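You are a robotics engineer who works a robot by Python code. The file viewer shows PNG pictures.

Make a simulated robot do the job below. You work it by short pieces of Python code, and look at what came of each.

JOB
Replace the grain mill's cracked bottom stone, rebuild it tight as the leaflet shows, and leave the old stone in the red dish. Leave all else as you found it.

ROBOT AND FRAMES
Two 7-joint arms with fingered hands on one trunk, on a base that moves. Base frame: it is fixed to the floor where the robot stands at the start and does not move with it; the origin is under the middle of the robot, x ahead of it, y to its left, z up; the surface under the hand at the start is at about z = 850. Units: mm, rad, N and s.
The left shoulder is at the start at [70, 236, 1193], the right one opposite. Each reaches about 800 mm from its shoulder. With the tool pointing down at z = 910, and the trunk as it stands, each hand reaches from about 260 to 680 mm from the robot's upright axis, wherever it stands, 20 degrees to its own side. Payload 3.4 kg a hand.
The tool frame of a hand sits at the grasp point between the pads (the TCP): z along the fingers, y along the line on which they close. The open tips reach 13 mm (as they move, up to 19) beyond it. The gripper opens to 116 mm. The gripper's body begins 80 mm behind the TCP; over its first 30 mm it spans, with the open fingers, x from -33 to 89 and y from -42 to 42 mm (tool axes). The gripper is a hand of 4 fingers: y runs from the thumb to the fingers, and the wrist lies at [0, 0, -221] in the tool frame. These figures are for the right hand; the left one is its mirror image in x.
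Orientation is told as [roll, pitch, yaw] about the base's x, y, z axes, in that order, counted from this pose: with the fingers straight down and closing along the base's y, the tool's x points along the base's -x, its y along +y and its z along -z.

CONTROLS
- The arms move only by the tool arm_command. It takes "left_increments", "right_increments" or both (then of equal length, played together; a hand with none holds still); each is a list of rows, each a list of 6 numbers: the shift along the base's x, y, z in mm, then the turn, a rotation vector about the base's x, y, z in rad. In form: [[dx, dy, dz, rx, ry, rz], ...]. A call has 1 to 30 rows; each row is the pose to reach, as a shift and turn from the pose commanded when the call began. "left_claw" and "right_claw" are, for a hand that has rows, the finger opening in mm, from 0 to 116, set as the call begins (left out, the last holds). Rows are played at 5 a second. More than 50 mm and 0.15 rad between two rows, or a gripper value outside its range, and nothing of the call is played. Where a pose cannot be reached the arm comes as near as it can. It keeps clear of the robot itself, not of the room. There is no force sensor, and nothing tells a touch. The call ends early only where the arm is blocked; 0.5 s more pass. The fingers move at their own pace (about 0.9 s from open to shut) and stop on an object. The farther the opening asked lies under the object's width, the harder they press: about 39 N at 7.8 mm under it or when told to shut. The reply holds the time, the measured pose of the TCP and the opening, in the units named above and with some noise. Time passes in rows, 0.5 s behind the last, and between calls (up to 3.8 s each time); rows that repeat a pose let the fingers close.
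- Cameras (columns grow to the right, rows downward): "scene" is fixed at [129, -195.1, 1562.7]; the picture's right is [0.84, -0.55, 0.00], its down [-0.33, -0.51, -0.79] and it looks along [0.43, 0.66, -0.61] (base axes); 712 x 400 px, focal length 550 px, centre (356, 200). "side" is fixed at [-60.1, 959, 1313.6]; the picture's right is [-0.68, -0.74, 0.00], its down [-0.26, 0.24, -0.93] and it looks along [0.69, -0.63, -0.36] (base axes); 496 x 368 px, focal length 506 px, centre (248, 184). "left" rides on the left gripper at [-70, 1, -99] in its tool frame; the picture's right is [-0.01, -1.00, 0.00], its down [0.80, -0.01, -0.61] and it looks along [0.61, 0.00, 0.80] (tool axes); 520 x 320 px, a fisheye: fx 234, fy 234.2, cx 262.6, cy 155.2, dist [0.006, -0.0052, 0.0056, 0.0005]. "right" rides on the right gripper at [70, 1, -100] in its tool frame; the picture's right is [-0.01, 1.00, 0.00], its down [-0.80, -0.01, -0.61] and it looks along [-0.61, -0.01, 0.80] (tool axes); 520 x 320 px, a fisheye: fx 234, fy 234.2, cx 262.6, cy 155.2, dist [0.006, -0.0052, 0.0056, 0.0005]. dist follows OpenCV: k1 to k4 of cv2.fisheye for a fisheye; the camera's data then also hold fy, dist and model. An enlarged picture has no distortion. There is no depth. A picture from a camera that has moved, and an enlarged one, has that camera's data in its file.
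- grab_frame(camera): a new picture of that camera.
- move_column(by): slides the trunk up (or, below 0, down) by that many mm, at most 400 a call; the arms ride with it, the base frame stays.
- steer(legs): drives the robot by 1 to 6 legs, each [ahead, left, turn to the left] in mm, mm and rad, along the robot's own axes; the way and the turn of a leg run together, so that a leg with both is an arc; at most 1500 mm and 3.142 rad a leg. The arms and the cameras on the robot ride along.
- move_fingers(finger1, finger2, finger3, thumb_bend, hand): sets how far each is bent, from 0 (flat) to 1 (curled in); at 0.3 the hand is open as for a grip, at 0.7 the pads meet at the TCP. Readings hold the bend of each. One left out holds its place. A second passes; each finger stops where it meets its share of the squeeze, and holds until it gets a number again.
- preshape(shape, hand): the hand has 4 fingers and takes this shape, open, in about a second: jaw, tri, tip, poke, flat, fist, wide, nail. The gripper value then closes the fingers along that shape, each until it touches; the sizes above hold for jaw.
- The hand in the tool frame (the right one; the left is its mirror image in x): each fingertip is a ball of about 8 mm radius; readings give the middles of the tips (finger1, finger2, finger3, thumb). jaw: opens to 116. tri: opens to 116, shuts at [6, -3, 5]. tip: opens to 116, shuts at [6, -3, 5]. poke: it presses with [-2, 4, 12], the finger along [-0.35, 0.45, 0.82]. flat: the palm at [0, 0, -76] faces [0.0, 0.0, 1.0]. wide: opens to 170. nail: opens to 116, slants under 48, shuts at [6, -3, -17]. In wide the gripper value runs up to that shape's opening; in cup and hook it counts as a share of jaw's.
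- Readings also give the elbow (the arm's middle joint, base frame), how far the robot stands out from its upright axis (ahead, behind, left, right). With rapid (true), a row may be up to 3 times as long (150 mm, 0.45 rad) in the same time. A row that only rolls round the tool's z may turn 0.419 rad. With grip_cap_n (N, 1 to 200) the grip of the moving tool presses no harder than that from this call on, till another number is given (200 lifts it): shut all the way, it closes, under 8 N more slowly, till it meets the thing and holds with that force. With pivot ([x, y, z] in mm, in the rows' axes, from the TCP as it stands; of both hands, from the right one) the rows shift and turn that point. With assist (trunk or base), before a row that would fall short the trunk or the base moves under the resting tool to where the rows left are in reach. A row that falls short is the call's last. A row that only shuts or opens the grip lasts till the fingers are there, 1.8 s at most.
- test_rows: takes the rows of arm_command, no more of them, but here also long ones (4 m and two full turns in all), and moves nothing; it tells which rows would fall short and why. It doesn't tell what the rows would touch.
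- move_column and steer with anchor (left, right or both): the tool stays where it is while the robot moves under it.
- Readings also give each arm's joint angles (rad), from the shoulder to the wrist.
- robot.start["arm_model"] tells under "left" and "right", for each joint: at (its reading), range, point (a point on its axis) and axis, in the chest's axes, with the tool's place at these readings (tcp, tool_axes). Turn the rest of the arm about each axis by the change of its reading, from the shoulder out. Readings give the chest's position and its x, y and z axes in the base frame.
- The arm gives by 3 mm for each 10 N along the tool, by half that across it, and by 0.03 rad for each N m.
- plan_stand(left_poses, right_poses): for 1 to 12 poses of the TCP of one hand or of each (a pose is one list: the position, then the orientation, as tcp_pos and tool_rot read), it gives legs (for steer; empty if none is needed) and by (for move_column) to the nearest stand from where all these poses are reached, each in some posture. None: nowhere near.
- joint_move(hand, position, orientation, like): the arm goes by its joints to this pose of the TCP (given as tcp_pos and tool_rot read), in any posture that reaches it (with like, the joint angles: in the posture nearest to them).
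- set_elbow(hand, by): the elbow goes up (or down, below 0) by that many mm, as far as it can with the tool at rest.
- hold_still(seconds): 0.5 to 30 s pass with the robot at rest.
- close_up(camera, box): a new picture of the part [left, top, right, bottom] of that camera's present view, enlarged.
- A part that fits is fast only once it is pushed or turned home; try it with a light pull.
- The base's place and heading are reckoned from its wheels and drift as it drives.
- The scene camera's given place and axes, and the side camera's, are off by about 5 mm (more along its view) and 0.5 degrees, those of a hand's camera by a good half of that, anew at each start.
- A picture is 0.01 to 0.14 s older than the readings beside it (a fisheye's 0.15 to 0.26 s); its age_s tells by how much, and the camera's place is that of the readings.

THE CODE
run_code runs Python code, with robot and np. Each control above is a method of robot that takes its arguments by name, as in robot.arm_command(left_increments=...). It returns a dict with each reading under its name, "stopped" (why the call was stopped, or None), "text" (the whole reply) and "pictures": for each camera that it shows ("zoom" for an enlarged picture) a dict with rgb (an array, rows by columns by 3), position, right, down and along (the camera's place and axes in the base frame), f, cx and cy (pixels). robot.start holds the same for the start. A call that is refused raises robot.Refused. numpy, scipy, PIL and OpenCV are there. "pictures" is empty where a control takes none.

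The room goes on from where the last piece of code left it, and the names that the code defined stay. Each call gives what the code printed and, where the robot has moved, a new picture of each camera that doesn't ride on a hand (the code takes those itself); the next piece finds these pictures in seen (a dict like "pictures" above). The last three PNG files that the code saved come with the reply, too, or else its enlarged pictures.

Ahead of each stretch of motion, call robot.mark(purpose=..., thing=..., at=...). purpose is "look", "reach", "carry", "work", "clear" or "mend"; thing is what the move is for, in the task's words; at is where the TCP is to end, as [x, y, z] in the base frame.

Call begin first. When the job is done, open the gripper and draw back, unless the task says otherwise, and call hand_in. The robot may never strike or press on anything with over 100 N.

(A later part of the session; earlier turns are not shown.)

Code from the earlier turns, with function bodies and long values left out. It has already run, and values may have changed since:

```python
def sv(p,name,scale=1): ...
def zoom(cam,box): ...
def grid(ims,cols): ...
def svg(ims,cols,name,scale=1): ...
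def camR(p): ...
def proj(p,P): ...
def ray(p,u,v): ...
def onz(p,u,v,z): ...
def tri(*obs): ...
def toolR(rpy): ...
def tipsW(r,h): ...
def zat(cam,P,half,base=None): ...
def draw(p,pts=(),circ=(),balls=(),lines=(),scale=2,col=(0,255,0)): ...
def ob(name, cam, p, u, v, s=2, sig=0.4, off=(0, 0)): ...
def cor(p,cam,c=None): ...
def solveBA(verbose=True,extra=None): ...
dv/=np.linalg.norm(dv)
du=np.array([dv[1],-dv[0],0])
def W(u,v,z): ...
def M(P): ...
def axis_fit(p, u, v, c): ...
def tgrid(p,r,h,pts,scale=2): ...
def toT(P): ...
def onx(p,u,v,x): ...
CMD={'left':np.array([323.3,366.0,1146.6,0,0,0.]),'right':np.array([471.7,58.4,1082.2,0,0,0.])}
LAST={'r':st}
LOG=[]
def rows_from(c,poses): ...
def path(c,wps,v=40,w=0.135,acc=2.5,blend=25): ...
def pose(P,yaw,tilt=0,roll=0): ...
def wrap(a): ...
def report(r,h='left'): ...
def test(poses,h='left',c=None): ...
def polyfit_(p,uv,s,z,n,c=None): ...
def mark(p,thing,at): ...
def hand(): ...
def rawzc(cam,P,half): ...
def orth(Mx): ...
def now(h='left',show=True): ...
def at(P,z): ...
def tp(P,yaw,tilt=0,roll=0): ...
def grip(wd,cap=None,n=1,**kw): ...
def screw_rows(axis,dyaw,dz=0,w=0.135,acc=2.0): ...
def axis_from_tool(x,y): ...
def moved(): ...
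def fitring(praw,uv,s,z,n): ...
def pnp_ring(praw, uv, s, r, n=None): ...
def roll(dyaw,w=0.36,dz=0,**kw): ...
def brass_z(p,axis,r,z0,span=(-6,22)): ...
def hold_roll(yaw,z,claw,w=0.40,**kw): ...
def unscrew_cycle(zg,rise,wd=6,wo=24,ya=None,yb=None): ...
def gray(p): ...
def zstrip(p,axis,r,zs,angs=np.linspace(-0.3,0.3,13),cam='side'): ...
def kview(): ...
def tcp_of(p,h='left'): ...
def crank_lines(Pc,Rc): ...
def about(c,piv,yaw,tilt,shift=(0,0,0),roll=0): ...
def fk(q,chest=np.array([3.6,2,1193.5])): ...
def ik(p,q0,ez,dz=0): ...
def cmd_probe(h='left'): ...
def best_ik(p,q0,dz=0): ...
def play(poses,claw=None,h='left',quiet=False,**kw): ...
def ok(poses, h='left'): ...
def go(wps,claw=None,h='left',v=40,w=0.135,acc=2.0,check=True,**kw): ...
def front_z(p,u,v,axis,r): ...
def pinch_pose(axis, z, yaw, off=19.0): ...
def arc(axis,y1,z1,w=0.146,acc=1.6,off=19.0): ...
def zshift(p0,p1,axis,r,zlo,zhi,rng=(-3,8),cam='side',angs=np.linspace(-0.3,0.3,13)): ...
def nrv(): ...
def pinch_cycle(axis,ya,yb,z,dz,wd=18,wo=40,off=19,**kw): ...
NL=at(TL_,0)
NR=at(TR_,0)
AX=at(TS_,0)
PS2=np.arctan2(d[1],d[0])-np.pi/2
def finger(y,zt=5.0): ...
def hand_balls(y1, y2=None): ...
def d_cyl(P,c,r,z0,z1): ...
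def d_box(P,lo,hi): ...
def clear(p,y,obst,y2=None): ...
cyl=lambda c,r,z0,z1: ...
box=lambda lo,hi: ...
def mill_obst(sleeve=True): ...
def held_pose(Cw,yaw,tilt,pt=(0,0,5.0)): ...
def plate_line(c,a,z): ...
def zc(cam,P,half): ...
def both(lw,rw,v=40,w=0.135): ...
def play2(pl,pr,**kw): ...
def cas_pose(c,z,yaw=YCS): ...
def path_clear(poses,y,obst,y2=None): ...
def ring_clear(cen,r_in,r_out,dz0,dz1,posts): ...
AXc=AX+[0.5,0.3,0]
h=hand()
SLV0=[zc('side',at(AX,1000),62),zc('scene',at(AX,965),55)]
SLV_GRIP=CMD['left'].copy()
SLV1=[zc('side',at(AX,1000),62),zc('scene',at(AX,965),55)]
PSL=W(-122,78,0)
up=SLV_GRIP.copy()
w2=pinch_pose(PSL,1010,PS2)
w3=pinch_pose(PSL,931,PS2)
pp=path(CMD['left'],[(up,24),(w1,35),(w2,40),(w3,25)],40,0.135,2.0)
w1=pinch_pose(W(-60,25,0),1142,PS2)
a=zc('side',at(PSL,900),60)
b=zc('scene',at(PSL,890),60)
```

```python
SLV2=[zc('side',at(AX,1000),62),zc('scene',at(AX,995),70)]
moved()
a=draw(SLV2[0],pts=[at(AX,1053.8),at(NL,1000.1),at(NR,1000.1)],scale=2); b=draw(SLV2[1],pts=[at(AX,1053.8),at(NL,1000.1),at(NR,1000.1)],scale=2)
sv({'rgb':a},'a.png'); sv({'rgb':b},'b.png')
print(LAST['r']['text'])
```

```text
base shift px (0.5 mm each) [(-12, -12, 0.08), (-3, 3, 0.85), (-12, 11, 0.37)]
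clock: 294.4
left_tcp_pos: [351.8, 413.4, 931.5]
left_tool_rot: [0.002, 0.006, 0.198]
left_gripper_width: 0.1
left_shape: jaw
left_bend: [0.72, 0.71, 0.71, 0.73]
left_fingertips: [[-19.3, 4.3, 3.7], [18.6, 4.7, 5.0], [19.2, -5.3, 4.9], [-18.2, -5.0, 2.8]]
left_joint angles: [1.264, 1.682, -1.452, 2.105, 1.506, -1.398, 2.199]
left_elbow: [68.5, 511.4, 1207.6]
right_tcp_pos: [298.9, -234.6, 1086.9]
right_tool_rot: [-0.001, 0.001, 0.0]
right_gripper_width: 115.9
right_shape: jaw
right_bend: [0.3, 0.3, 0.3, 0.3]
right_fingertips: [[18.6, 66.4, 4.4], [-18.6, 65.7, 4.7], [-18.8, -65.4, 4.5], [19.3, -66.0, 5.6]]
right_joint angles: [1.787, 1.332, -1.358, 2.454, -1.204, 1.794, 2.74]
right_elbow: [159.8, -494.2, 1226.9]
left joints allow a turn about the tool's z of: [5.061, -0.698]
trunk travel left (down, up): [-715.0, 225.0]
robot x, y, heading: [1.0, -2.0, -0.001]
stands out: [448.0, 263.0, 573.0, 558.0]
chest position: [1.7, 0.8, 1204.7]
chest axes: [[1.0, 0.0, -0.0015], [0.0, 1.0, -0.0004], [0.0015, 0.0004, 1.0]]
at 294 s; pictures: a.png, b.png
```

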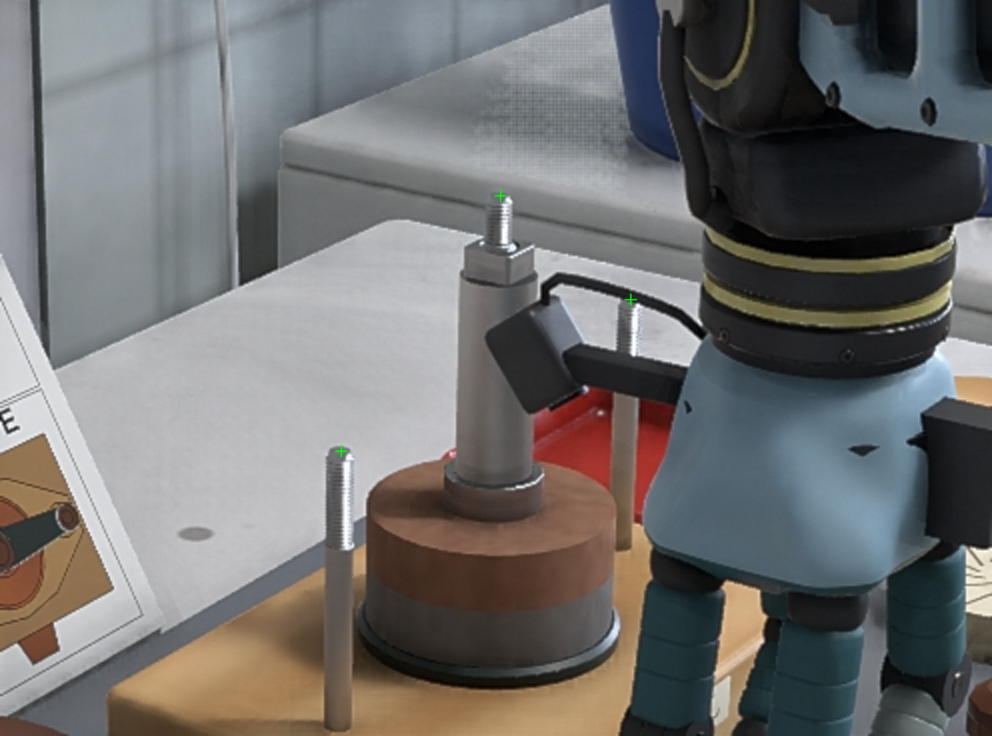

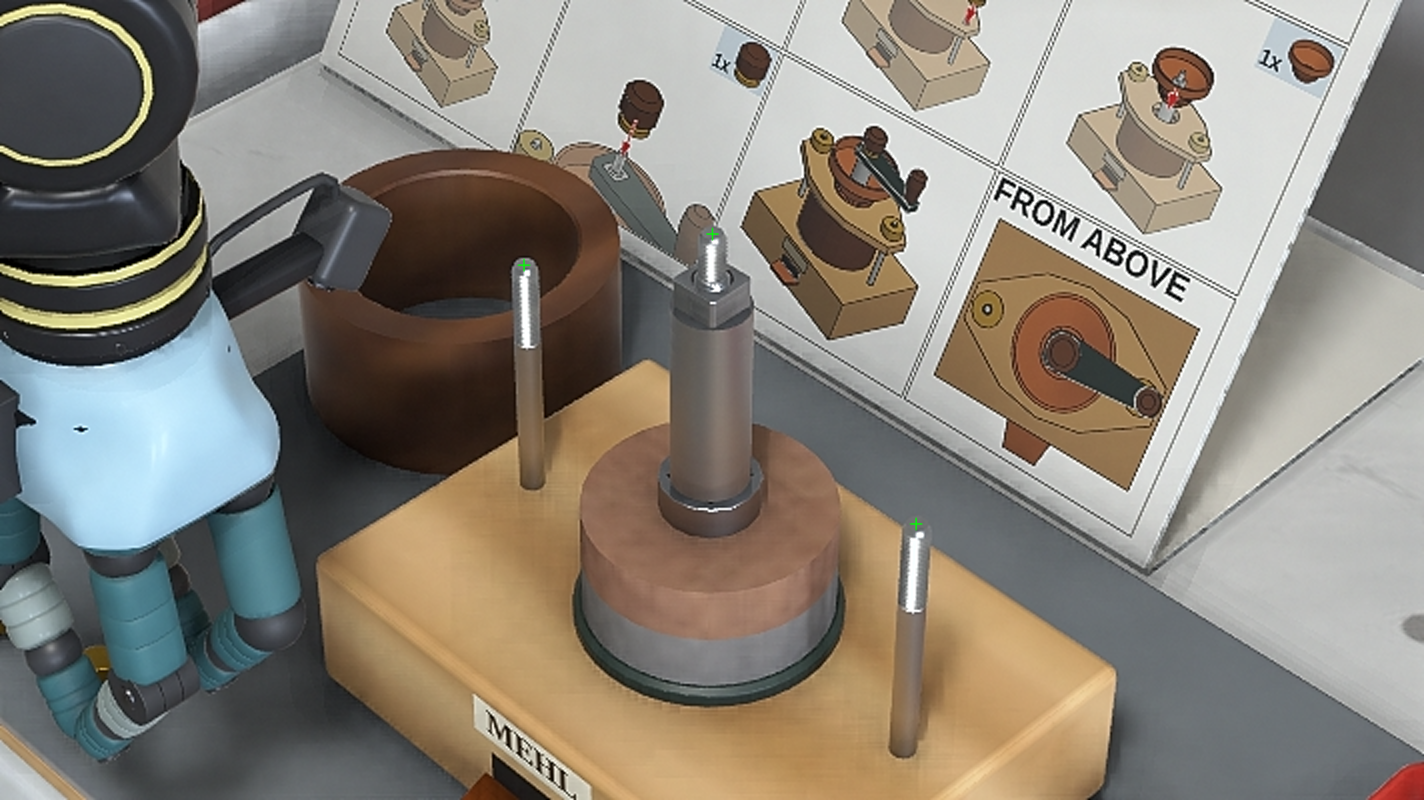

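```python
rs=[l for l in LOG[-4:]]
for l in rs: print(l[0].round(2), l[2]['clock'], l[2]['left_fingertips'])
r0=LOG[-4][2]; r1=LOG[-2][2]
T0=tipsW(r0,'left'); T1=tipsW(r1,'left')
print([M(t).round(1) for t in T0]); print([M(t).round(1) for t in T1])
def crop(im,x0,y0,x1,y1): return im[y0:y1,x0:x1]
A=[]
for P,T,dz in ((SLV0,T0,0),(SLV1,T1,21)):
    a=draw(P[0],balls=[(t,8) for t in T],circ=[(at(AX,1030.2+dz),11.5)],scale=5); A.append(crop(a,900,300,1900,1100))
sv({'rgb':grid(A,2)},'a.png',0.8)
A=[]
for P,T,dz in ((SLV0,T0,0),(SLV1,T1,21)):
    a=draw(P[1],balls=[(t,8) for t in T],circ=[(at(AX,968.7+dz),15)],scale=3); A.append(crop(a,600,0,1500,750))
sv({'rgb':grid(A,2)},'b.png',0.85)
hc=cor(h,'left')
a=draw(hc,balls=[(t,8) for t in T0],circ=[(at(AX,1030.2),11.5),(at(AX,1038.8),6),(at(AX,1053.8),3),(at(AX,957.5),37.5)],scale=6); sv({'rgb':crop(a,1000,50,2200,1150)},'c.png')
```

```text
[ 489.26  361.3  1025.5     0.      0.      0.2 ] 287.3 [[-19.4, 30.4, 4.5], [19.3, 30.7, 4.4], [19.1, -29.8, 5.1], [-19.0, -30.1, 5.5]]
[ 489.26  361.3  1025.5     0.      0.      0.2 ] 289.2 [[-20.0, 19.8, 4.2], [18.7, 6.7, 4.4], [18.5, -8.0, 5.1], [-18.9, -19.4, 4.1]]
[ 489.26  361.3  1047.5     0.      0.      0.2 ] 290.7 [[-18.3, 16.2, 4.2], [19.2, 5.2, 3.5], [18.9, -4.5, 3.8], [-17.6, -14.6, 2.7]]
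[354.88 412.59 931.     0.     0.     0.2 ] 294.4 [[-19.3, 4.3, 3.7], [18.6, 4.7, 5.0], [19.2, -5.3, 4.9], [-18.2, -5.0, 2.8]]
[array([  -1.8,   28. , 1020.5]), array([ -40.5,   28.9, 1020.8]), array([ -41.3,  -31.6, 1019.9]), array([  -3.2,  -32.5, 1019.3])]
[array([  -3.2,   13.7, 1041.9]), array([ -40.9,    3.4, 1042.7]), array([ -40.8,   -6.3, 1042.4]), array([  -4.5,  -17.1, 1043.2])]
at 294 s; pictures: a.png, b.png, c.png
```

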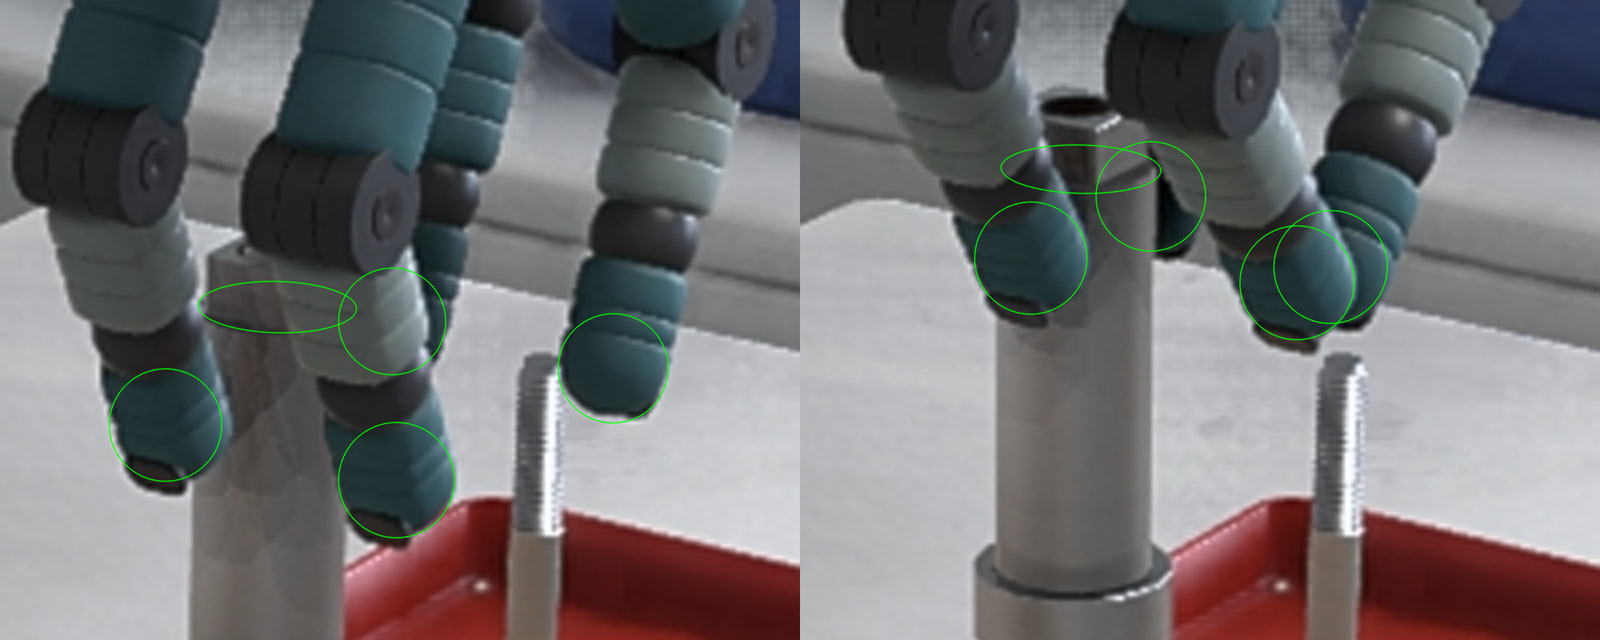

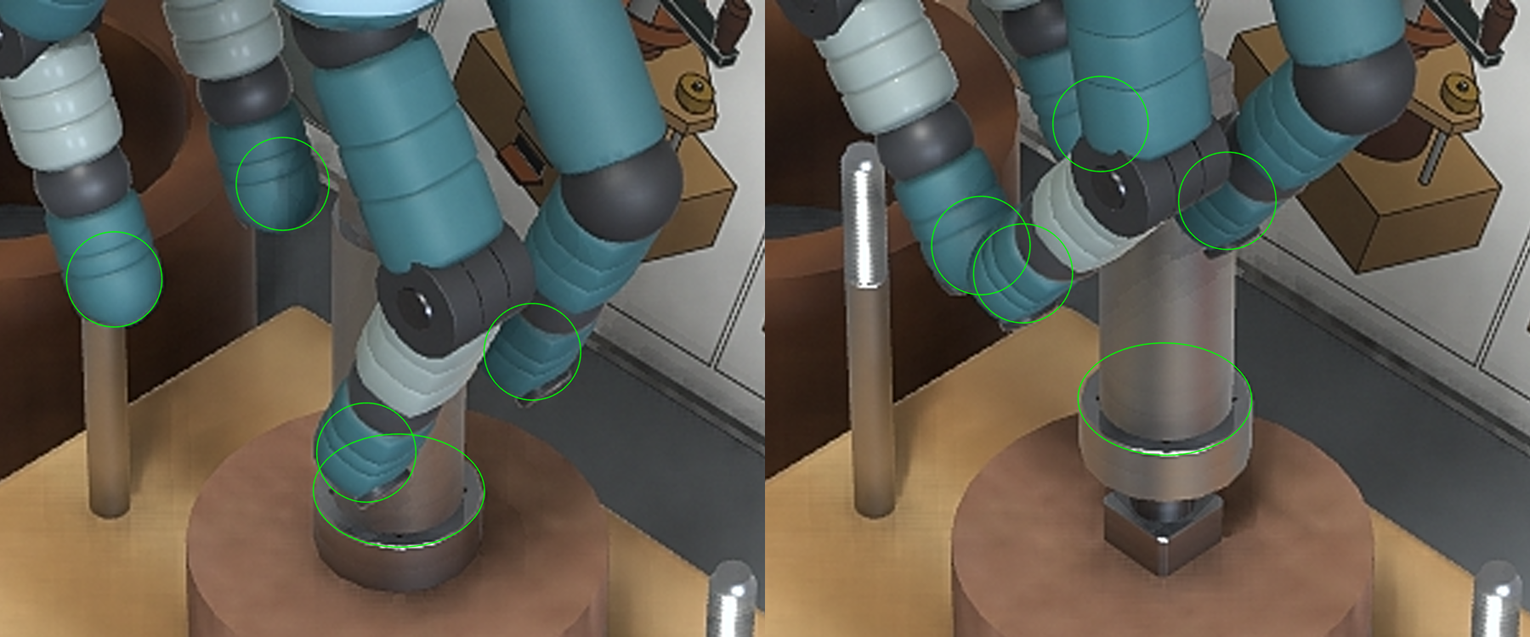

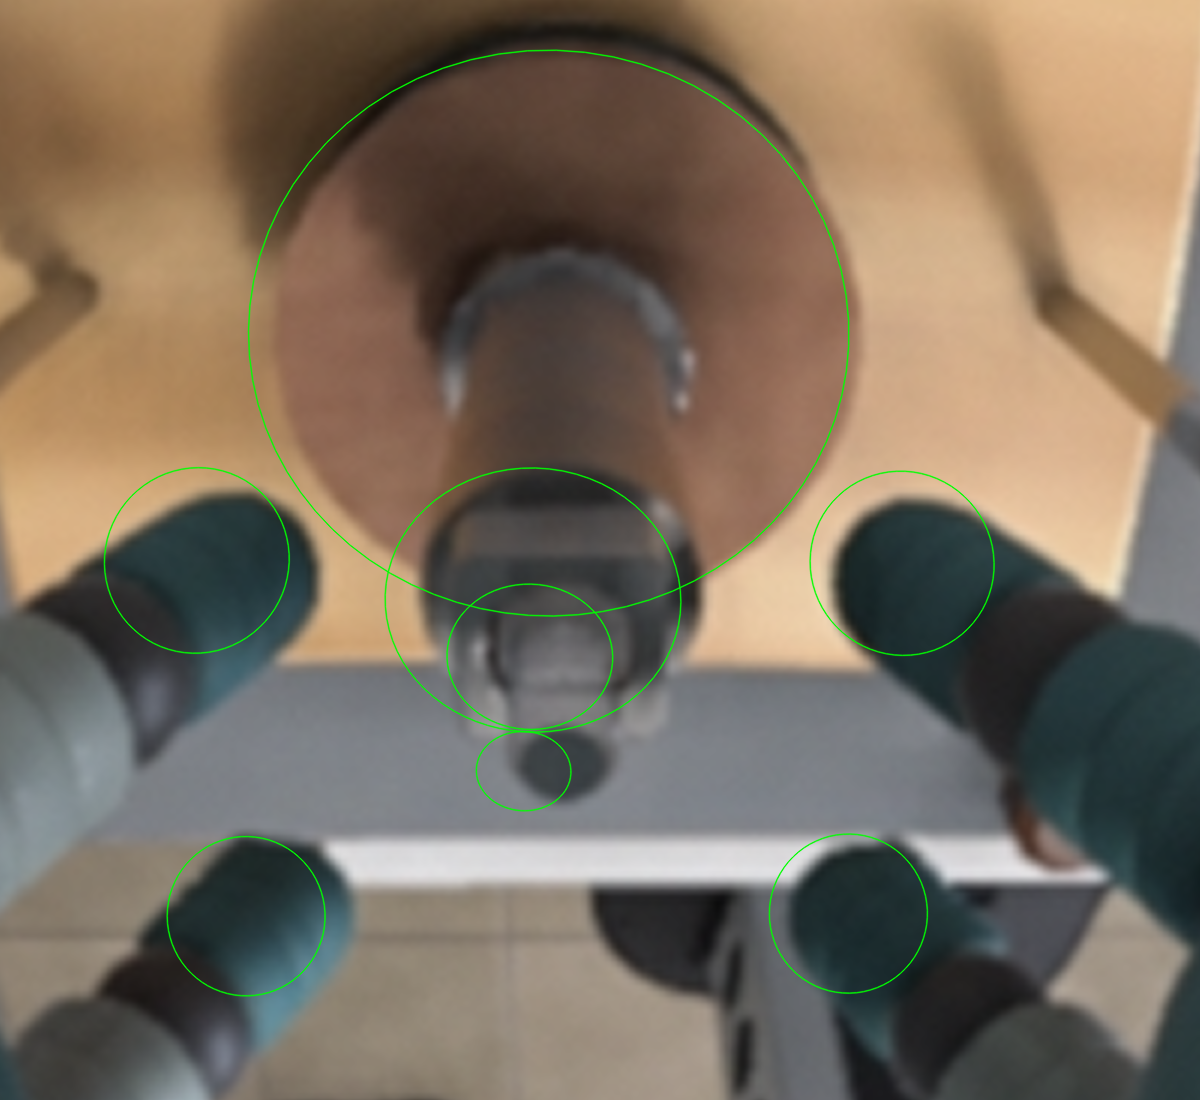

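```python
AXs=AXc+2.0*du+0.8*dv
g=pinch_pose(AXs,1024,PS2)
w1=pinch_pose(W(-95,25,0),1030,PS2); w2=pinch_pose(AXs-45*du,1026,PS2)
pp=path(CMD['left'],[(w1,42),(w2,32),(g,16)],40,0.135,2.0)
print(path_clear(pp,25,mill_obst(True)))
mark('mend','drive sleeve',g)
r=go([(w1,42),(w2,32),(g,16)],claw=34)
def tipview(r,zc_=1020,circ=(),half=(42,45)):
    T=tipsW(r,'left'); print([M(t).round(1) for t in T])
    P=[zc('side',at(AX,zc_),half[0]),zc('scene',at(AX,zc_),half[1])]
    a=draw(P[0],balls=[(t,8) for t in T],circ=circ,scale=2); b=draw(P[1],balls=[(t,8) for t in T],circ=circ,scale=2)
    sv({'rgb':a},'a.png'); sv({'rgb':b},'b.png'); return P,T
P,T=tipview(r,1020,[(at(AX,1030.2),11.5)])
h=hand(); a=draw(cor(h,'left'),balls=[(t,8) for t in T],circ=[(at(AX,1030.2),11.5),(at(AX,1053.8),3)],scale=6); sv({'rgb':crop(a,1000,250,2200,1150)},'c.png')
```

```text
[(4.3, 'sleeve', 'tip'), (11.0, 'spindle', 'tip'), (42.4, 'base', 'tip'), (43.1, 'studL', 'tip'), (44.4, 'studR', 'tip')]
t 296.7 M [ -18.9    0.1 1023. ] yaw 0.196 err [-0.1 -0.3 -1. ] [ 0.001  0.006 -0.   ] w 34.9 stop None
   j [1.48, 1.147, -1.36, 1.632, 1.543, -1.705, 2.248] tips [[-18.7, 25.1, 4.4], [18.8, 25.0, 4.7], [19.8, -25.0, 4.3], [-19.3, -24.3, 3.3]]
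[array([   0.3,   24.8, 1018.5]), array([ -37.2,   25.4, 1018.5]), array([ -39.2,  -24.5, 1018.8]), array([  -0.1,  -24.6, 1019.5])]
at 297 s; pictures: scene, side, a.png, b.png, c.png
```

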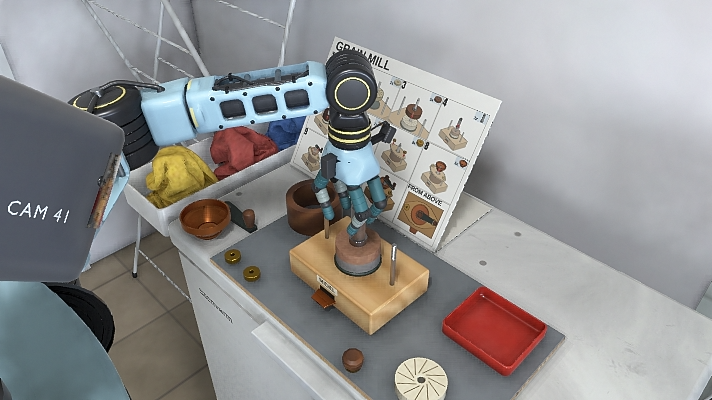

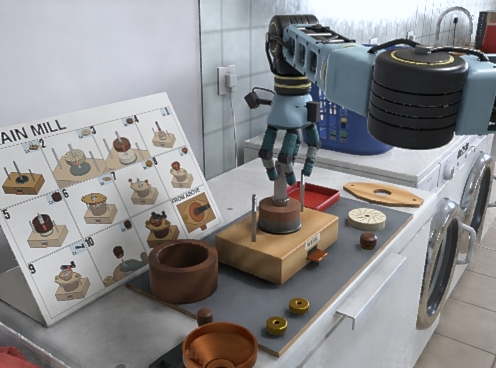

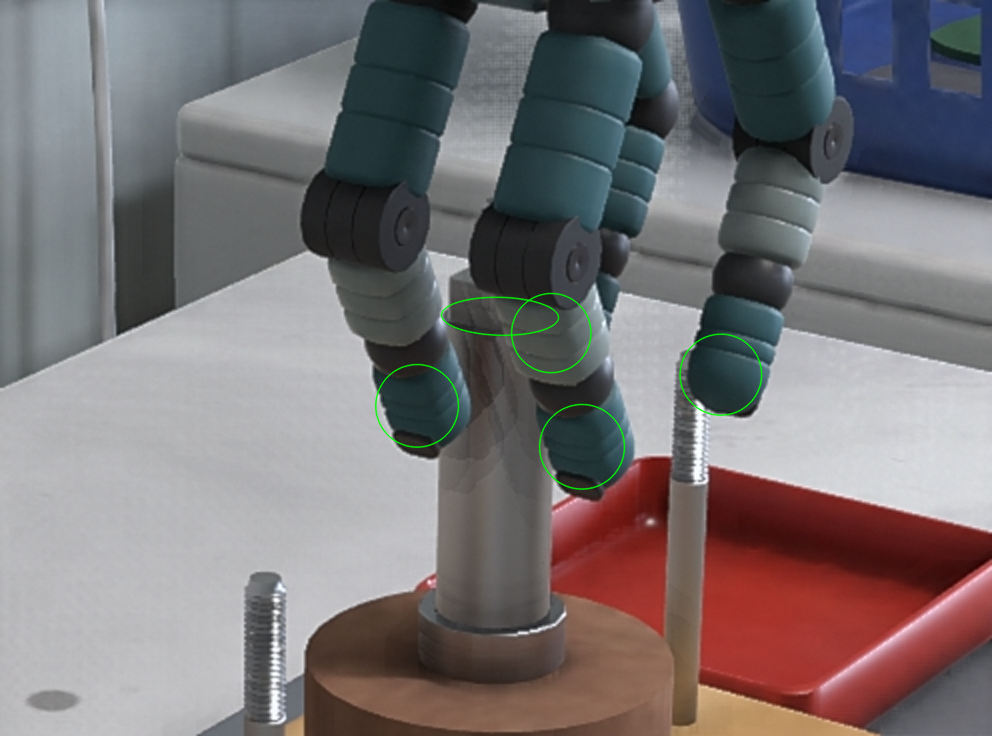

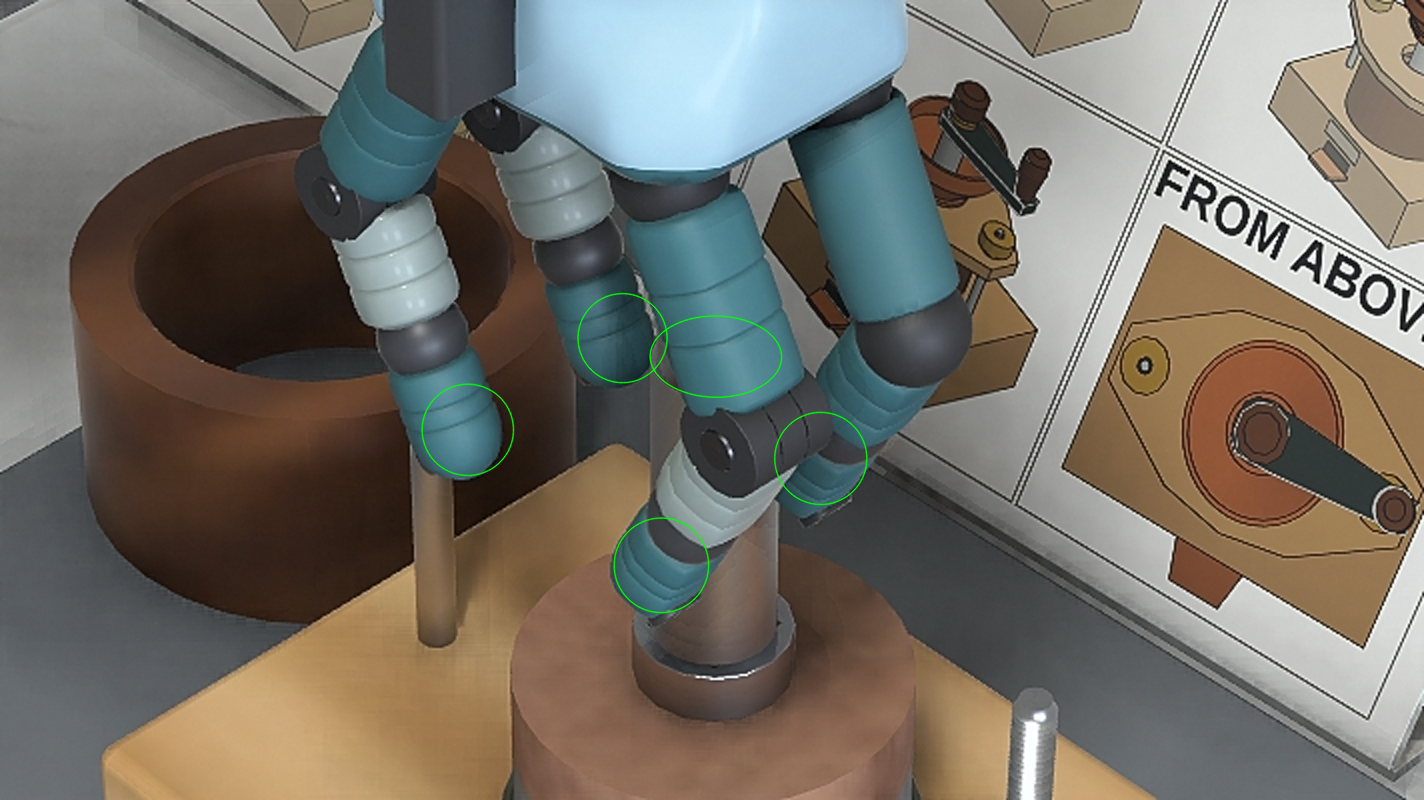

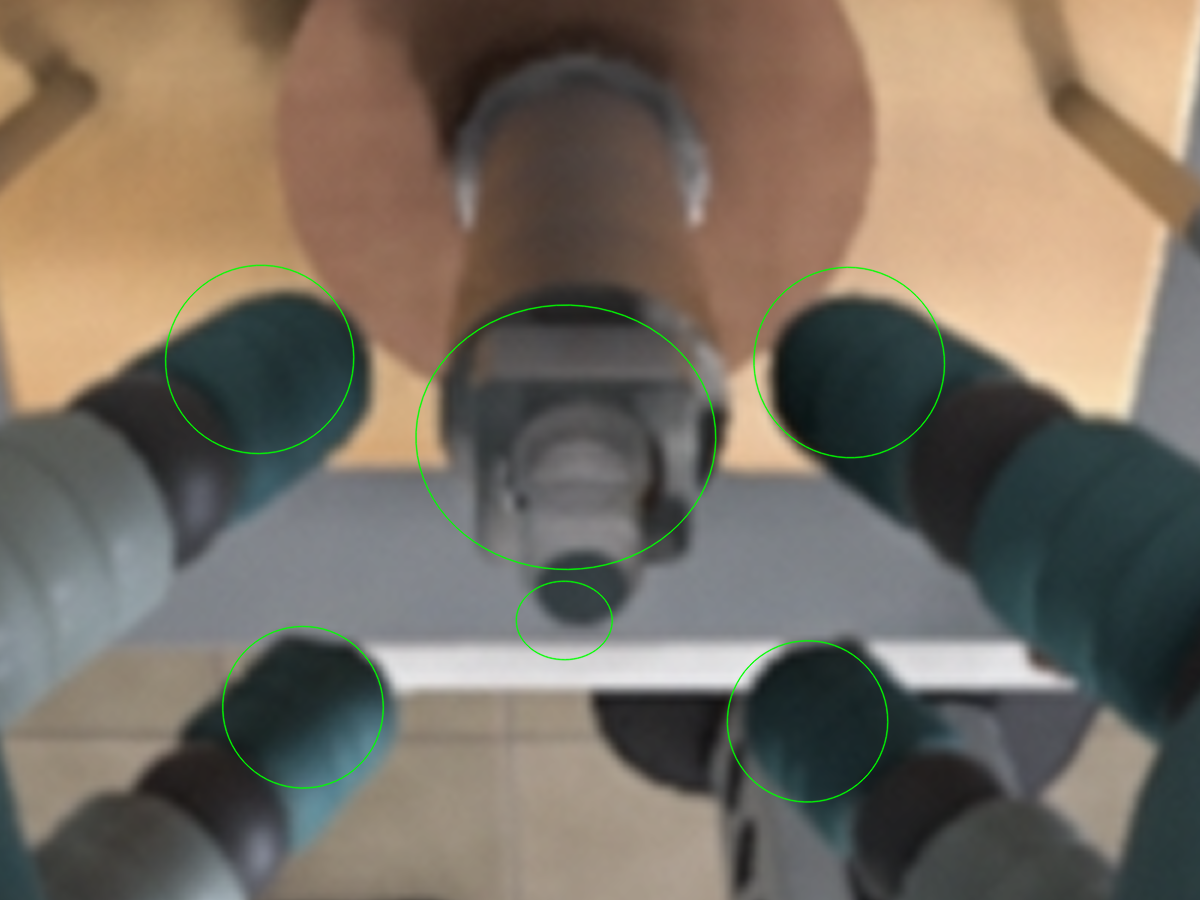

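```python
r=grip(0,20,n=2)
SLV_GRIP=CMD['left'].copy()
def column(by):
    r=robot.move_column(by=float(by)); LAST['r']=r
    for k in ('left','right'): CMD[k][2]+=by
    LOG.append((CMD['left'].copy(),'left',{k:v for k,v in r.items() if k!='pictures'}))
    report(r); print('   chest',r['chest position'],'travel',r['trunk travel left (down, up)'])
    if r['stopped']: print(r['text']); raise RuntimeError('stopped')
    return r
mark('carry','drive sleeve',at(CMD['left'][:3],1134))
r=column(110)
P,T=tipview(r,1095,[(at(AX,1030.2+110),11.5),(at(AX,958+110),15)],half=(60,65))
h=hand(); sv(h,'c.png',2)
```

```text
t 298.4 M [ -18.7    0.2 1022.7] yaw 0.196 err [-0.  -0.1 -1.3] [-0.     0.005  0.003] w 16.9 stop None
   j [1.478, 1.148, -1.36, 1.634, 1.541, -1.703, 2.25] tips [[-18.7, 18.8, 5.6], [19.2, 5.9, 5.0], [19.2, -12.1, 3.8], [-19.1, -20.0, 4.0]]
t 300.4 M [ -19.9   -0.5 1132.9] yaw 0.196 err [-1.  -1.1 -1.1] [0.003 0.008 0.003] w 0.0 stop None
   j [1.461, 1.148, -1.346, 1.635, 1.534, -1.703, 2.248] tips [[-18.8, 5.2, 3.9], [19.3, 5.2, 4.0], [19.2, -5.6, 4.6], [-18.1, -4.6, 3.3]]
   chest [3.9, 0.3, 1326.4] travel [-831.0, 109.0]
[array([  -1.1,    4.4, 1128.9]), array([ -39.2,    5. , 1129.1]), array([ -39.3,   -5.8, 1128.4]), array([  -1.9,   -5.4, 1129.5])]
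at 300 s; pictures: scene, side, a.png, b.png, c.png
```

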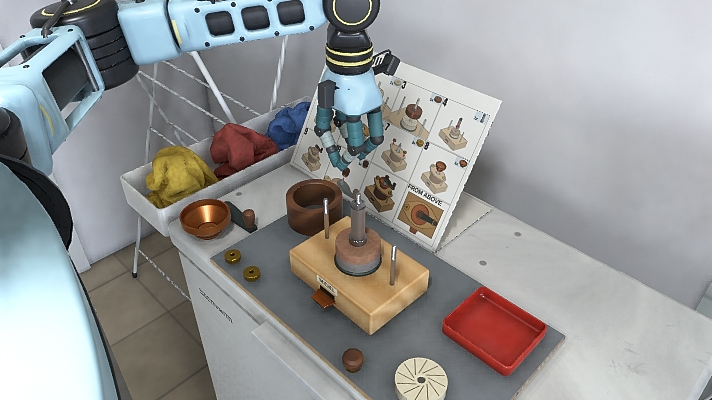

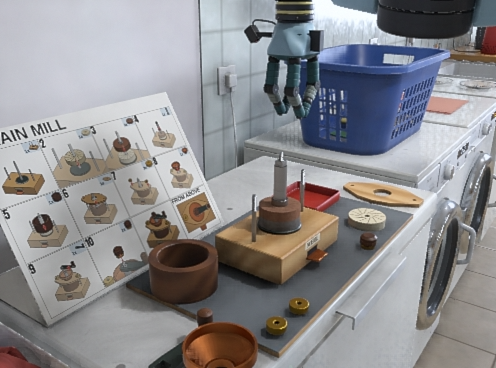

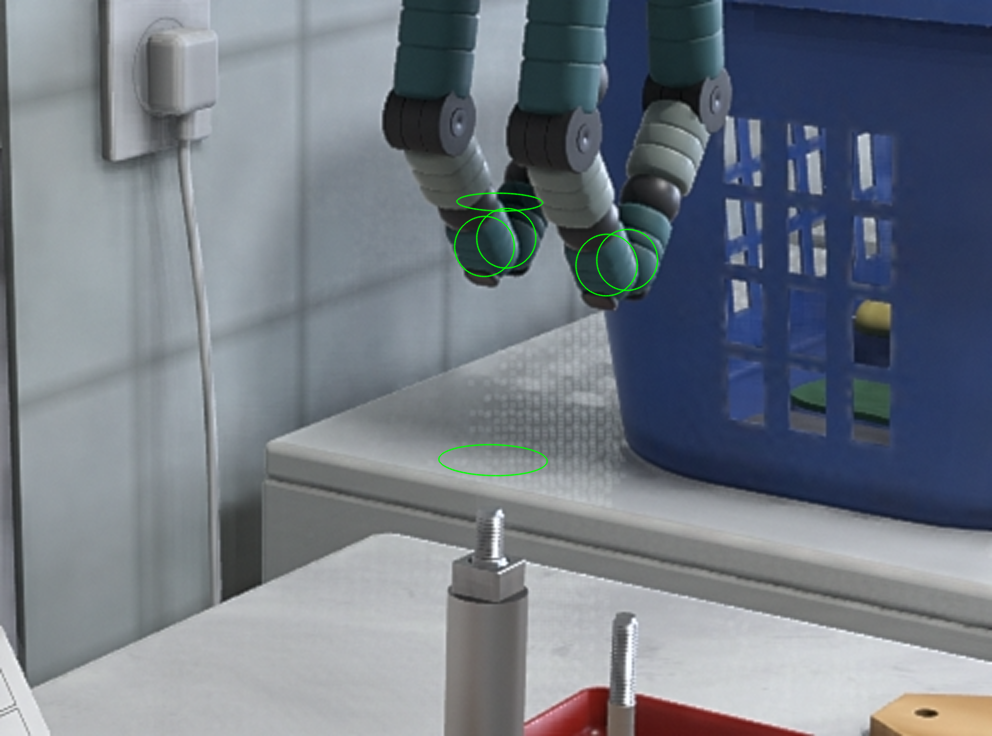

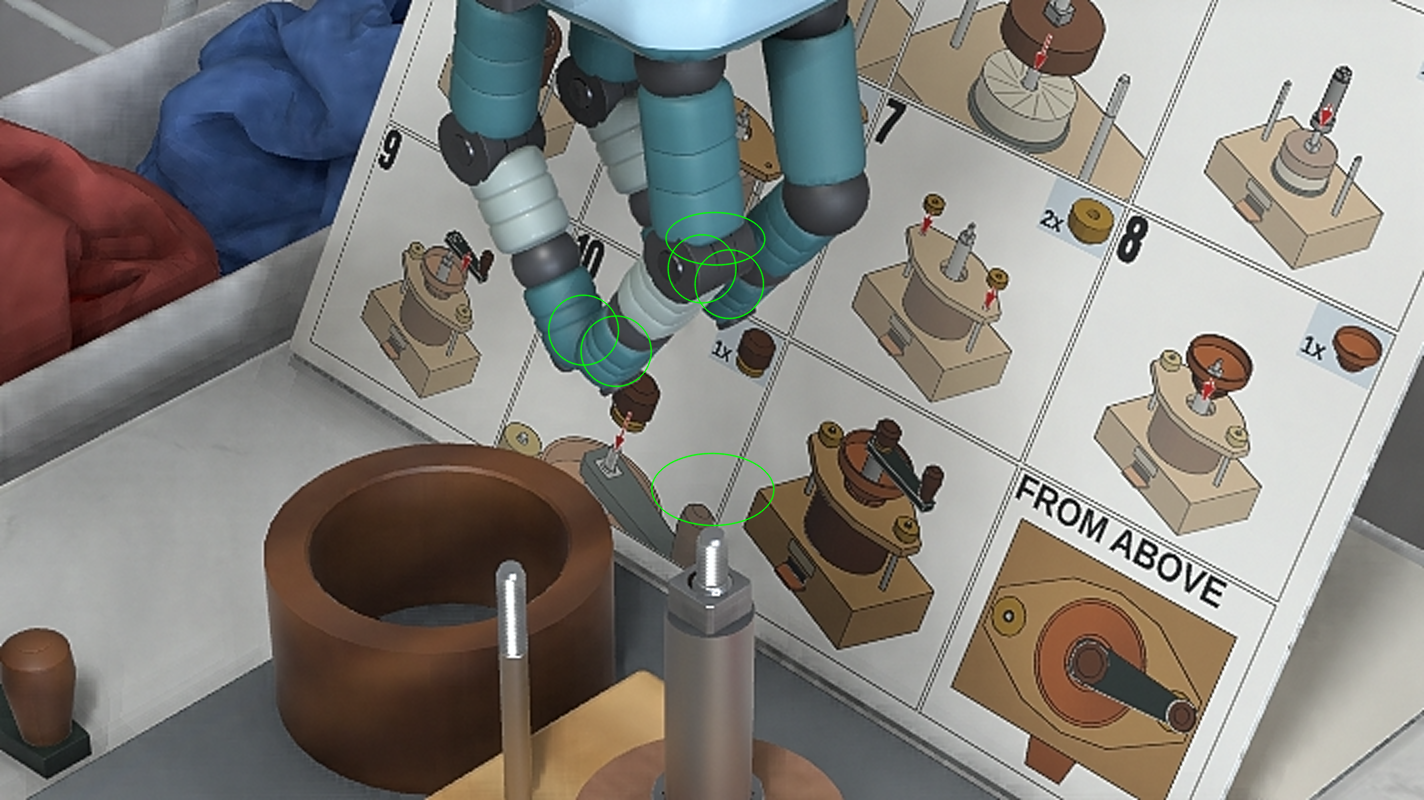

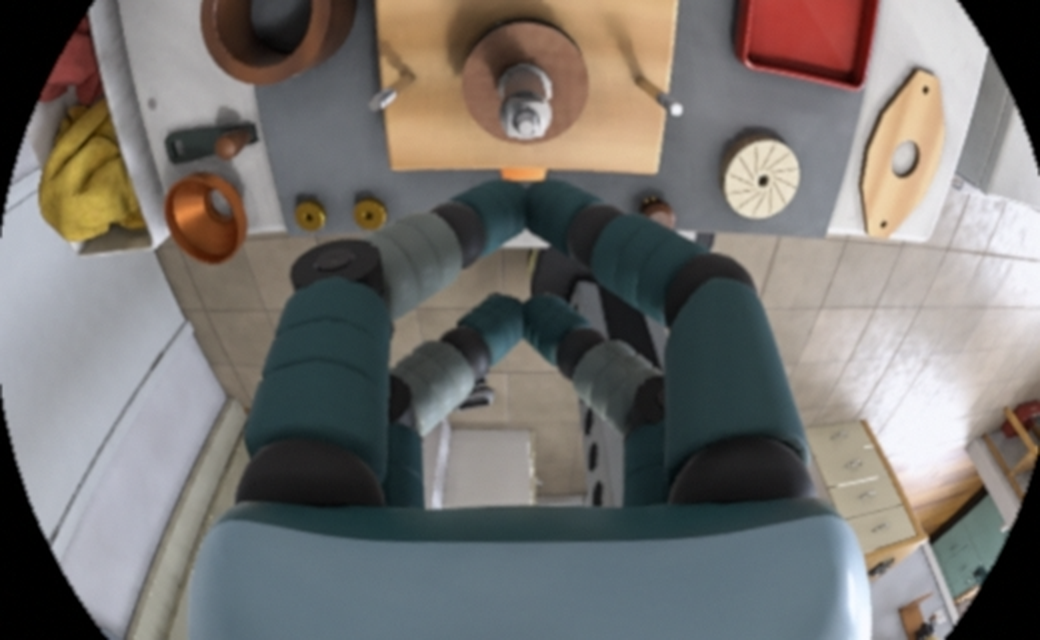

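```python
for c,hh,r in LOG[-60:]:
    if hh!='left': continue
    t=np.array(r['left_fingertips'])
    print(r['clock'],M(c[:3]).round(0),'yaw %.2f'%c[5],'w',r['left_gripper_width'],'y',t[:,1],'x',t[:,0],'z',t[:,2])
```

```text
77.5 [   1.    0. 1022.] yaw -1.36 w 109.5 y [ 62.6  63.1 -63.  -62.4] x [-18.5  19.5  19.2 -19.1] z [5.2 3.7 5.  4.9]
79.4 [   1.    0. 1022.] yaw -1.36 w 78.3 y [ 46.5  45.6 -47.5 -49.1] x [-18.9  19.7  19.3 -18.9] z [5.3 5.2 5.7 3.9]
81.0 [   1.    0. 1034.] yaw -1.36 w 78.2 y [ 46.5  45.6 -47.5 -49.1] x [-18.9  19.7  19.3 -18.9] z [5.3 5.2 5.7 3.9]
85.3 [-104.  305.  906.] yaw -1.36 w 77.8 y [ 46.5  45.6 -47.5 -49.1] x [-18.9  19.7  19.3 -18.9] z [5.3 5.2 5.7 3.9]
87.0 [-104.  305.  897.] yaw -1.36 w 77.7 y [ 46.5  45.6 -47.5 -49.1] x [-18.9  19.7  19.3 -18.9] z [5.3 5.2 5.7 3.9]
89.7 [-95. 280. 970.] yaw -1.61 w 102.9 y [ 61.1  59.4 -59.6 -60. ] x [-18.5  19.2  19.  -18.3] z [4.5 5.6 5.3 3.5]
93.0 [  -1.   78. 1018.] yaw -4.24 w 26.7 y [ 21.3  21.2 -21.8 -20.4] x [-19.   19.   18.9 -18.9] z [4.5 4.9 3.9 3.7]
94.4 [  0.  79. 997.] yaw -4.13 w 26.7 y [ 21.3  21.2 -21.8 -20.4] x [-19.   19.   18.9 -18.9] z [4.5 4.9 3.9 3.7]
95.8 [  2.  77. 998.] yaw -4.13 w 7.1 y [ 5.9  5.7 -5.7 -7.1] x [-19.2  18.5  19.3 -18.9] z [2.3 2.8 2.1 1.9]
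98.1 [  2.  77. 998.] yaw -3.34 w 2.4 y [ 7.8  7.9 -5.7 -7.6] x [-19.2  18.7  19.7 -18.7] z [3.7 3.8 3.4 3.6]
100.6 [ 20.  74. 997.] yaw -3.08 w 42.1 y [ 28.8  29.  -28.8 -28.3] x [-19.1  19.1  18.8 -18.4] z [4.6 4.6 4.9 4.3]
102.0 [ 20.  74. 997.] yaw -3.08 w 23.2 y [ 19.5   4.7  -4.2 -17.6] x [-18.7  18.3  19.3 -17.8] z [ 4.2 -0.6 -1.3  2.9]
108.2 [-17.  72. 998.] yaw 0.48 w 21.1 y [ 19.5   6.   -6.4 -18.4] x [-18.7  19.7  19.4 -17.7] z [ 4.2 -0.3  0.8  4.3]
112.5 [ 20.  72. 998.] yaw -3.19 w 39.0 y [ 29.1  27.9 -28.1 -28.4] x [-18.1  19.2  19.5 -18.1] z [5.1 4.2 3.9 4.3]
119.3 [-17.  72. 999.] yaw 0.48 w 20.9 y [ 19.2   6.4  -5.6 -19.9] x [-19.5  19.4  18.9 -18.9] z [5.  1.2 0.9 3.6]
123.5 [ 20.  72. 998.] yaw -3.19 w 39.0 y [ 27.9  26.8 -28.2 -26.9] x [-19.2  19.1  18.6 -19.3] z [5.1 4.5 4.  5.2]
130.3 [ -17.   72. 1000.] yaw 0.48 w 20.3 y [ 18.8   5.5  -6.2 -19.8] x [-18.5  18.8  18.9 -18.5] z [5.  1.1 1.  4.2]
134.5 [ 20.  72. 999.] yaw -3.19 w 40.2 y [ 28.4  27.5 -28.  -27.4] x [-18.8  19.1  19.6 -18.1] z [5.6 4.  4.7 4.3]
141.5 [ -17.   72. 1001.] yaw 0.48 w 19.8 y [ 19.    7.5  -7.5 -19.4] x [-19.4  19.   18.3 -18.3] z [5.  1.  0.6 4. ]
145.9 [  20.   72. 1000.] yaw -3.19 w 40.4 y [ 27.9  27.5 -28.  -29.2] x [-18.9  18.8  18.9 -18.1] z [5.1 3.6 3.9 5.4]
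153.0 [ -17.   72. 1001.] yaw 0.48 w 20.0 y [ 19.8   7.   -6.3 -19.3] x [-19.5  19.7  19.8 -18.3] z [5.8 1.  0.4 4.1]
154.8 [ -17.   72. 1028.] yaw 0.48 w 20.1 y [ 19.8   5.7  -6.3 -18.4] x [-19.5  18.5  19.8 -17.8] z [5.8 0.2 0.4 4. ]
157.9 [-140.  133.  874.] yaw 0.48 w 20.1 y [ 19.8   5.7  -6.3 -18.9] x [-19.5  18.5  19.8 -18.6] z [5.8 0.2 0.4 4.3]
159.4 [-140.  133.  874.] yaw 0.48 w 41.7 y [ 29.5  28.1 -29.3 -28.8] x [-18.8  19.1  19.9 -18.5] z [4.9 4.8 4.2 4.9]
163.7 [ -18.  -75. 1016.] yaw -3.07 w 41.7 y [ 29.5  28.6 -28.8 -28.8] x [-18.8  18.9  19.5 -18.5] z [4.9 5.1 4.4 4.9]
165.1 [-18. -76. 997.] yaw -3.07 w 41.7 y [ 29.5  28.6 -28.8 -28.8] x [-18.8  18.9  19.5 -18.5] z [4.9 5.1 4.4 4.9]
171.9 [ 19. -73. 998.] yaw 0.48 w 17.9 y [ 17.6  17.9 -20.9 -16.8] x [-18.9  18.9  19.4 -17.9] z [4.1 5.7 5.6 4.3]
175.9 [-18. -73. 998.] yaw -3.19 w 39.4 y [ 27.7  26.7 -28.3 -28. ] x [-18.4  19.5  19.1 -17.1] z [4.5 4.2 4.3 5. ]
186.8 [ 19. -73. 999.] yaw 0.48 w 20.9 y [  3.3  19.3 -19.7  -8.7] x [-18.7  18.6  19.1 -17.4] z [-1.6  3.2  4.8  0.1]
191.0 [-18. -73. 998.] yaw -3.19 w 39.8 y [ 28.1  29.1 -28.5 -27.9] x [-19.4  19.2  19.6 -18.2] z [4.6 4.  5.2 5.3]
197.8 [  19.  -73. 1000.] yaw 0.48 w 19.3 y [  3.1  19.4 -20.4  -9.3] x [-18.9  18.8  19.2 -18.1] z [-0.9  3.9  4.3  1.2]
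202.0 [-18. -73. 999.] yaw -3.19 w 40.6 y [ 27.1  28.  -28.6 -27.8] x [-19.2  19.   19.1 -18.2] z [3.4 3.7 4.3 4.7]
212.9 [  19.  -73. 1001.] yaw 0.48 w 21.0 y [  2.2  18.6 -18.1  -8. ] x [-19.2  18.9  19.3 -17.6] z [-2.5  3.4  3.6 -0.6]
217.1 [ -22.  -78. 1000.] yaw -2.94 w 39.8 y [ 27.6  30.2 -27.7 -27.7] x [-19.4  19.4  18.6 -18.6] z [4.7 4.8 5.1 5.1]
227.8 [  15.  -72. 1001.] yaw 0.54 w 5.3 y [  5.4  18.8 -19.1  -3.8] x [-18.7  18.6  19.  -18.4] z [4.2 3.6 4.2 4. ]
231.0 [  -7.  -97. 1000.] yaw -1.55 w 40.7 y [ 28.2  28.9 -28.4 -28.3] x [-19.4  19.   19.3 -17.8] z [5.  5.2 4.1 3.9]
239.9 [  15.  -72. 1002.] yaw 0.54 w 8.1 y [  4.8  19.5 -18.7  -5.4] x [-19.6  19.3  18.6 -18. ] z [4.8 3.9 4.5 3. ]
245.7 [-104.  204.  874.] yaw 0.54 w 8.1 y [  4.8  19.5 -18.7  -5.4] x [-19.6  19.3  18.6 -18. ] z [4.8 3.9 4.5 3. ]
248.0 [-104.  204.  874.] yaw 0.54 w 42.8 y [ 27.3  27.1 -27.1 -30.8] x [-19.   19.1  18.5 -18.1] z [4.3 3.9 4.3 4.1]
249.5 [-95. 190. 955.] yaw 0.35 w 41.0 y [ 29.5  28.6 -29.4 -28.8] x [-19.1  20.2  19.1 -18. ] z [5.2 5.  5.  4.4]
253.6 [  -1.   -0. 1000.] yaw -1.37 w 115.8 y [ 66.5  65.2 -66.2 -66.4] x [-19.   19.1  18.9 -18.4] z [4.8 4.7 4.7 5. ]
254.8 [ -3.  -1. 985.] yaw -1.37 w 115.8 y [ 66.5  65.2 -66.2 -66.4] x [-19.   19.1  18.9 -18.4] z [4.8 4.7 4.7 5. ]
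256.1 [ -3.  -1. 985.] yaw -1.37 w 105.0 y [ 59.5  59.2 -58.1 -57.8] x [-19.2  19.3  19.  -19.3] z [5.6 6.4 4.7 4.2]
258.7 [  -2.   -1. 1082.] yaw -1.37 w 104.9 y [ 59.5  59.2 -58.1 -57.8] x [-19.2  19.3  19.  -19.3] z [5.6 6.4 4.7 4.2]
264.3 [ -45. -394.  871.] yaw -2.95 w 104.7 y [ 59.6  59.4 -57.1 -57.8] x [-18.5  19.2  19.3 -19.3] z [5.6 5.2 6.1 4.2]
265.7 [ -45. -394.  865.] yaw -2.95 w 104.7 y [ 59.6  59.4 -57.1 -57.8] x [-18.5  19.2  19.3 -19.3] z [5.6 5.2 6.1 4.2]
266.9 [ -45. -394.  865.] yaw -2.95 w 115.4 y [ 64.3  65.1 -65.6 -64.7] x [-19.5  19.6  18.8 -18.9] z [5.5 5.  4.  5.7]
272.2 [ -2.   2. 989.] yaw -1.37 w 114.9 y [ 66.2  65.9 -65.6 -66. ] x [-19.   19.   18.8 -19. ] z [3.8 4.4 4.  4.5]
273.8 [ -2.   1. 961.] yaw -1.37 w 114.9 y [ 66.2  65.9 -65.6 -66. ] x [-19.   19.   18.8 -19. ] z [3.8 4.4 4.  4.5]
275.1 [ -2.   1. 961.] yaw -1.37 w 100.5 y [ 58.9  58.4 -56.1 -56.3] x [-18.4  18.7  19.1 -18.8] z [4.8 5.  5.8 5.1]
276.6 [ -2.   1. 976.] yaw -1.37 w 99.0 y [ 58.9  58.4 -54.7 -54.8] x [-18.4  18.7  19.3 -19. ] z [4.8 5.  6.3 4.9]
282.3 [ 63. 181. 907.] yaw 0.22 w 98.4 y [ 58.9  58.4 -54.7 -54.8] x [-18.4  18.7  19.3 -19. ] z [4.8 5.  6.3 4.9]
284.8 [ 52. 175. 989.] yaw 0.22 w 115.4 y [ 65.9  66.7 -66.  -65.4] x [-18.7  18.6  18.7 -18.9] z [5.5 3.9 4.6 5.1]
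287.3 [ -21.   -0. 1026.] yaw 0.20 w 44.1 y [ 30.4  30.7 -29.8 -30.1] x [-19.4  19.3  19.1 -19. ] z [4.5 4.4 5.1 5.5]
289.2 [ -21.   -0. 1026.] yaw 0.20 w 15.1 y [ 19.8   6.7  -8.  -19.4] x [-20.   18.7  18.5 -18.9] z [4.2 4.4 5.1 4.1]
290.7 [ -21.   -0. 1048.] yaw 0.20 w 13.3 y [ 16.2   5.2  -4.5 -14.6] x [-18.3  19.2  18.9 -17.6] z [4.2 3.5 3.8 2.7]
294.4 [-141.   78.  931.] yaw 0.20 w 0.1 y [ 4.3  4.7 -5.3 -5. ] x [-19.3  18.6  19.2 -18.2] z [3.7 5.  4.9 2.8]
296.7 [ -19.    0. 1024.] yaw 0.20 w 34.9 y [ 25.1  25.  -25.  -24.3] x [-18.7  18.8  19.8 -19.3] z [4.4 4.7 4.3 3.3]
298.4 [ -19.    0. 1024.] yaw 0.20 w 16.9 y [ 18.8   5.9 -12.1 -20. ] x [-18.7  19.2  19.2 -19.1] z [5.6 5.  3.8 4. ]
300.4 [ -19.    0. 1134.] yaw 0.20 w 0.0 y [ 5.2  5.2 -5.6 -4.6] x [-18.8  19.3  19.2 -18.1] z [3.9 4.  4.6 3.3]
at 300 s; pictures: none, as the robot has not moved
```

```python
mark('mend','drive sleeve',at(CMD['left'][:3],1010))
r=grip(34)
r=column(-124)
P,T=tipview(r,1005,[(at(AX,1030.2),11.5),(at(AX,968.7),15)])
h=hand(); a=draw(cor(h,'left'),balls=[(t,8) for t in T],circ=[(at(AX,1030.2),11.5),(at(AX,1053.8),3)],scale=6); sv({'rgb':crop(a,1000,250,2200,1250)},'c.png')
```

```text
t 301.4 M [ -20.    -0.5 1133.3] yaw 0.196 err [-1.1 -1.1 -0.7] [0.003 0.008 0.003] w 33.4 stop None
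   j [1.461, 1.148, -1.346, 1.635, 1.534, -1.703, 2.25] tips [[-18.9, 24.8, 5.3], [19.1, 24.8, 4.8], [18.7, -24.6, 4.4], [-18.9, -25.0, 4.7]]
t 303.4 M [ -21.2   -0.6 1010.2] yaw 0.196 err [-2.2 -1.4  0.2] [0.003 0.008 0.002] w 33.7 stop None
   j [1.491, 1.148, -1.372, 1.634, 1.545, -1.702, 2.25] tips [[-18.9, 24.8, 5.3], [19.1, 24.8, 4.8], [18.7, -24.6, 4.4], [-18.9, -25.0, 4.7]]
   chest [2.7, -0.0, 1200.8] travel [-707.0, 233.0]
[array([  -1.9,   23.9, 1004.9]), array([ -39.9,   24.6, 1005.6]), array([ -40.3,  -24.8, 1005.8]), array([  -2.7,  -25.9, 1005.3])]
at 303 s; pictures: scene, side, a.png, b.png, c.png
```

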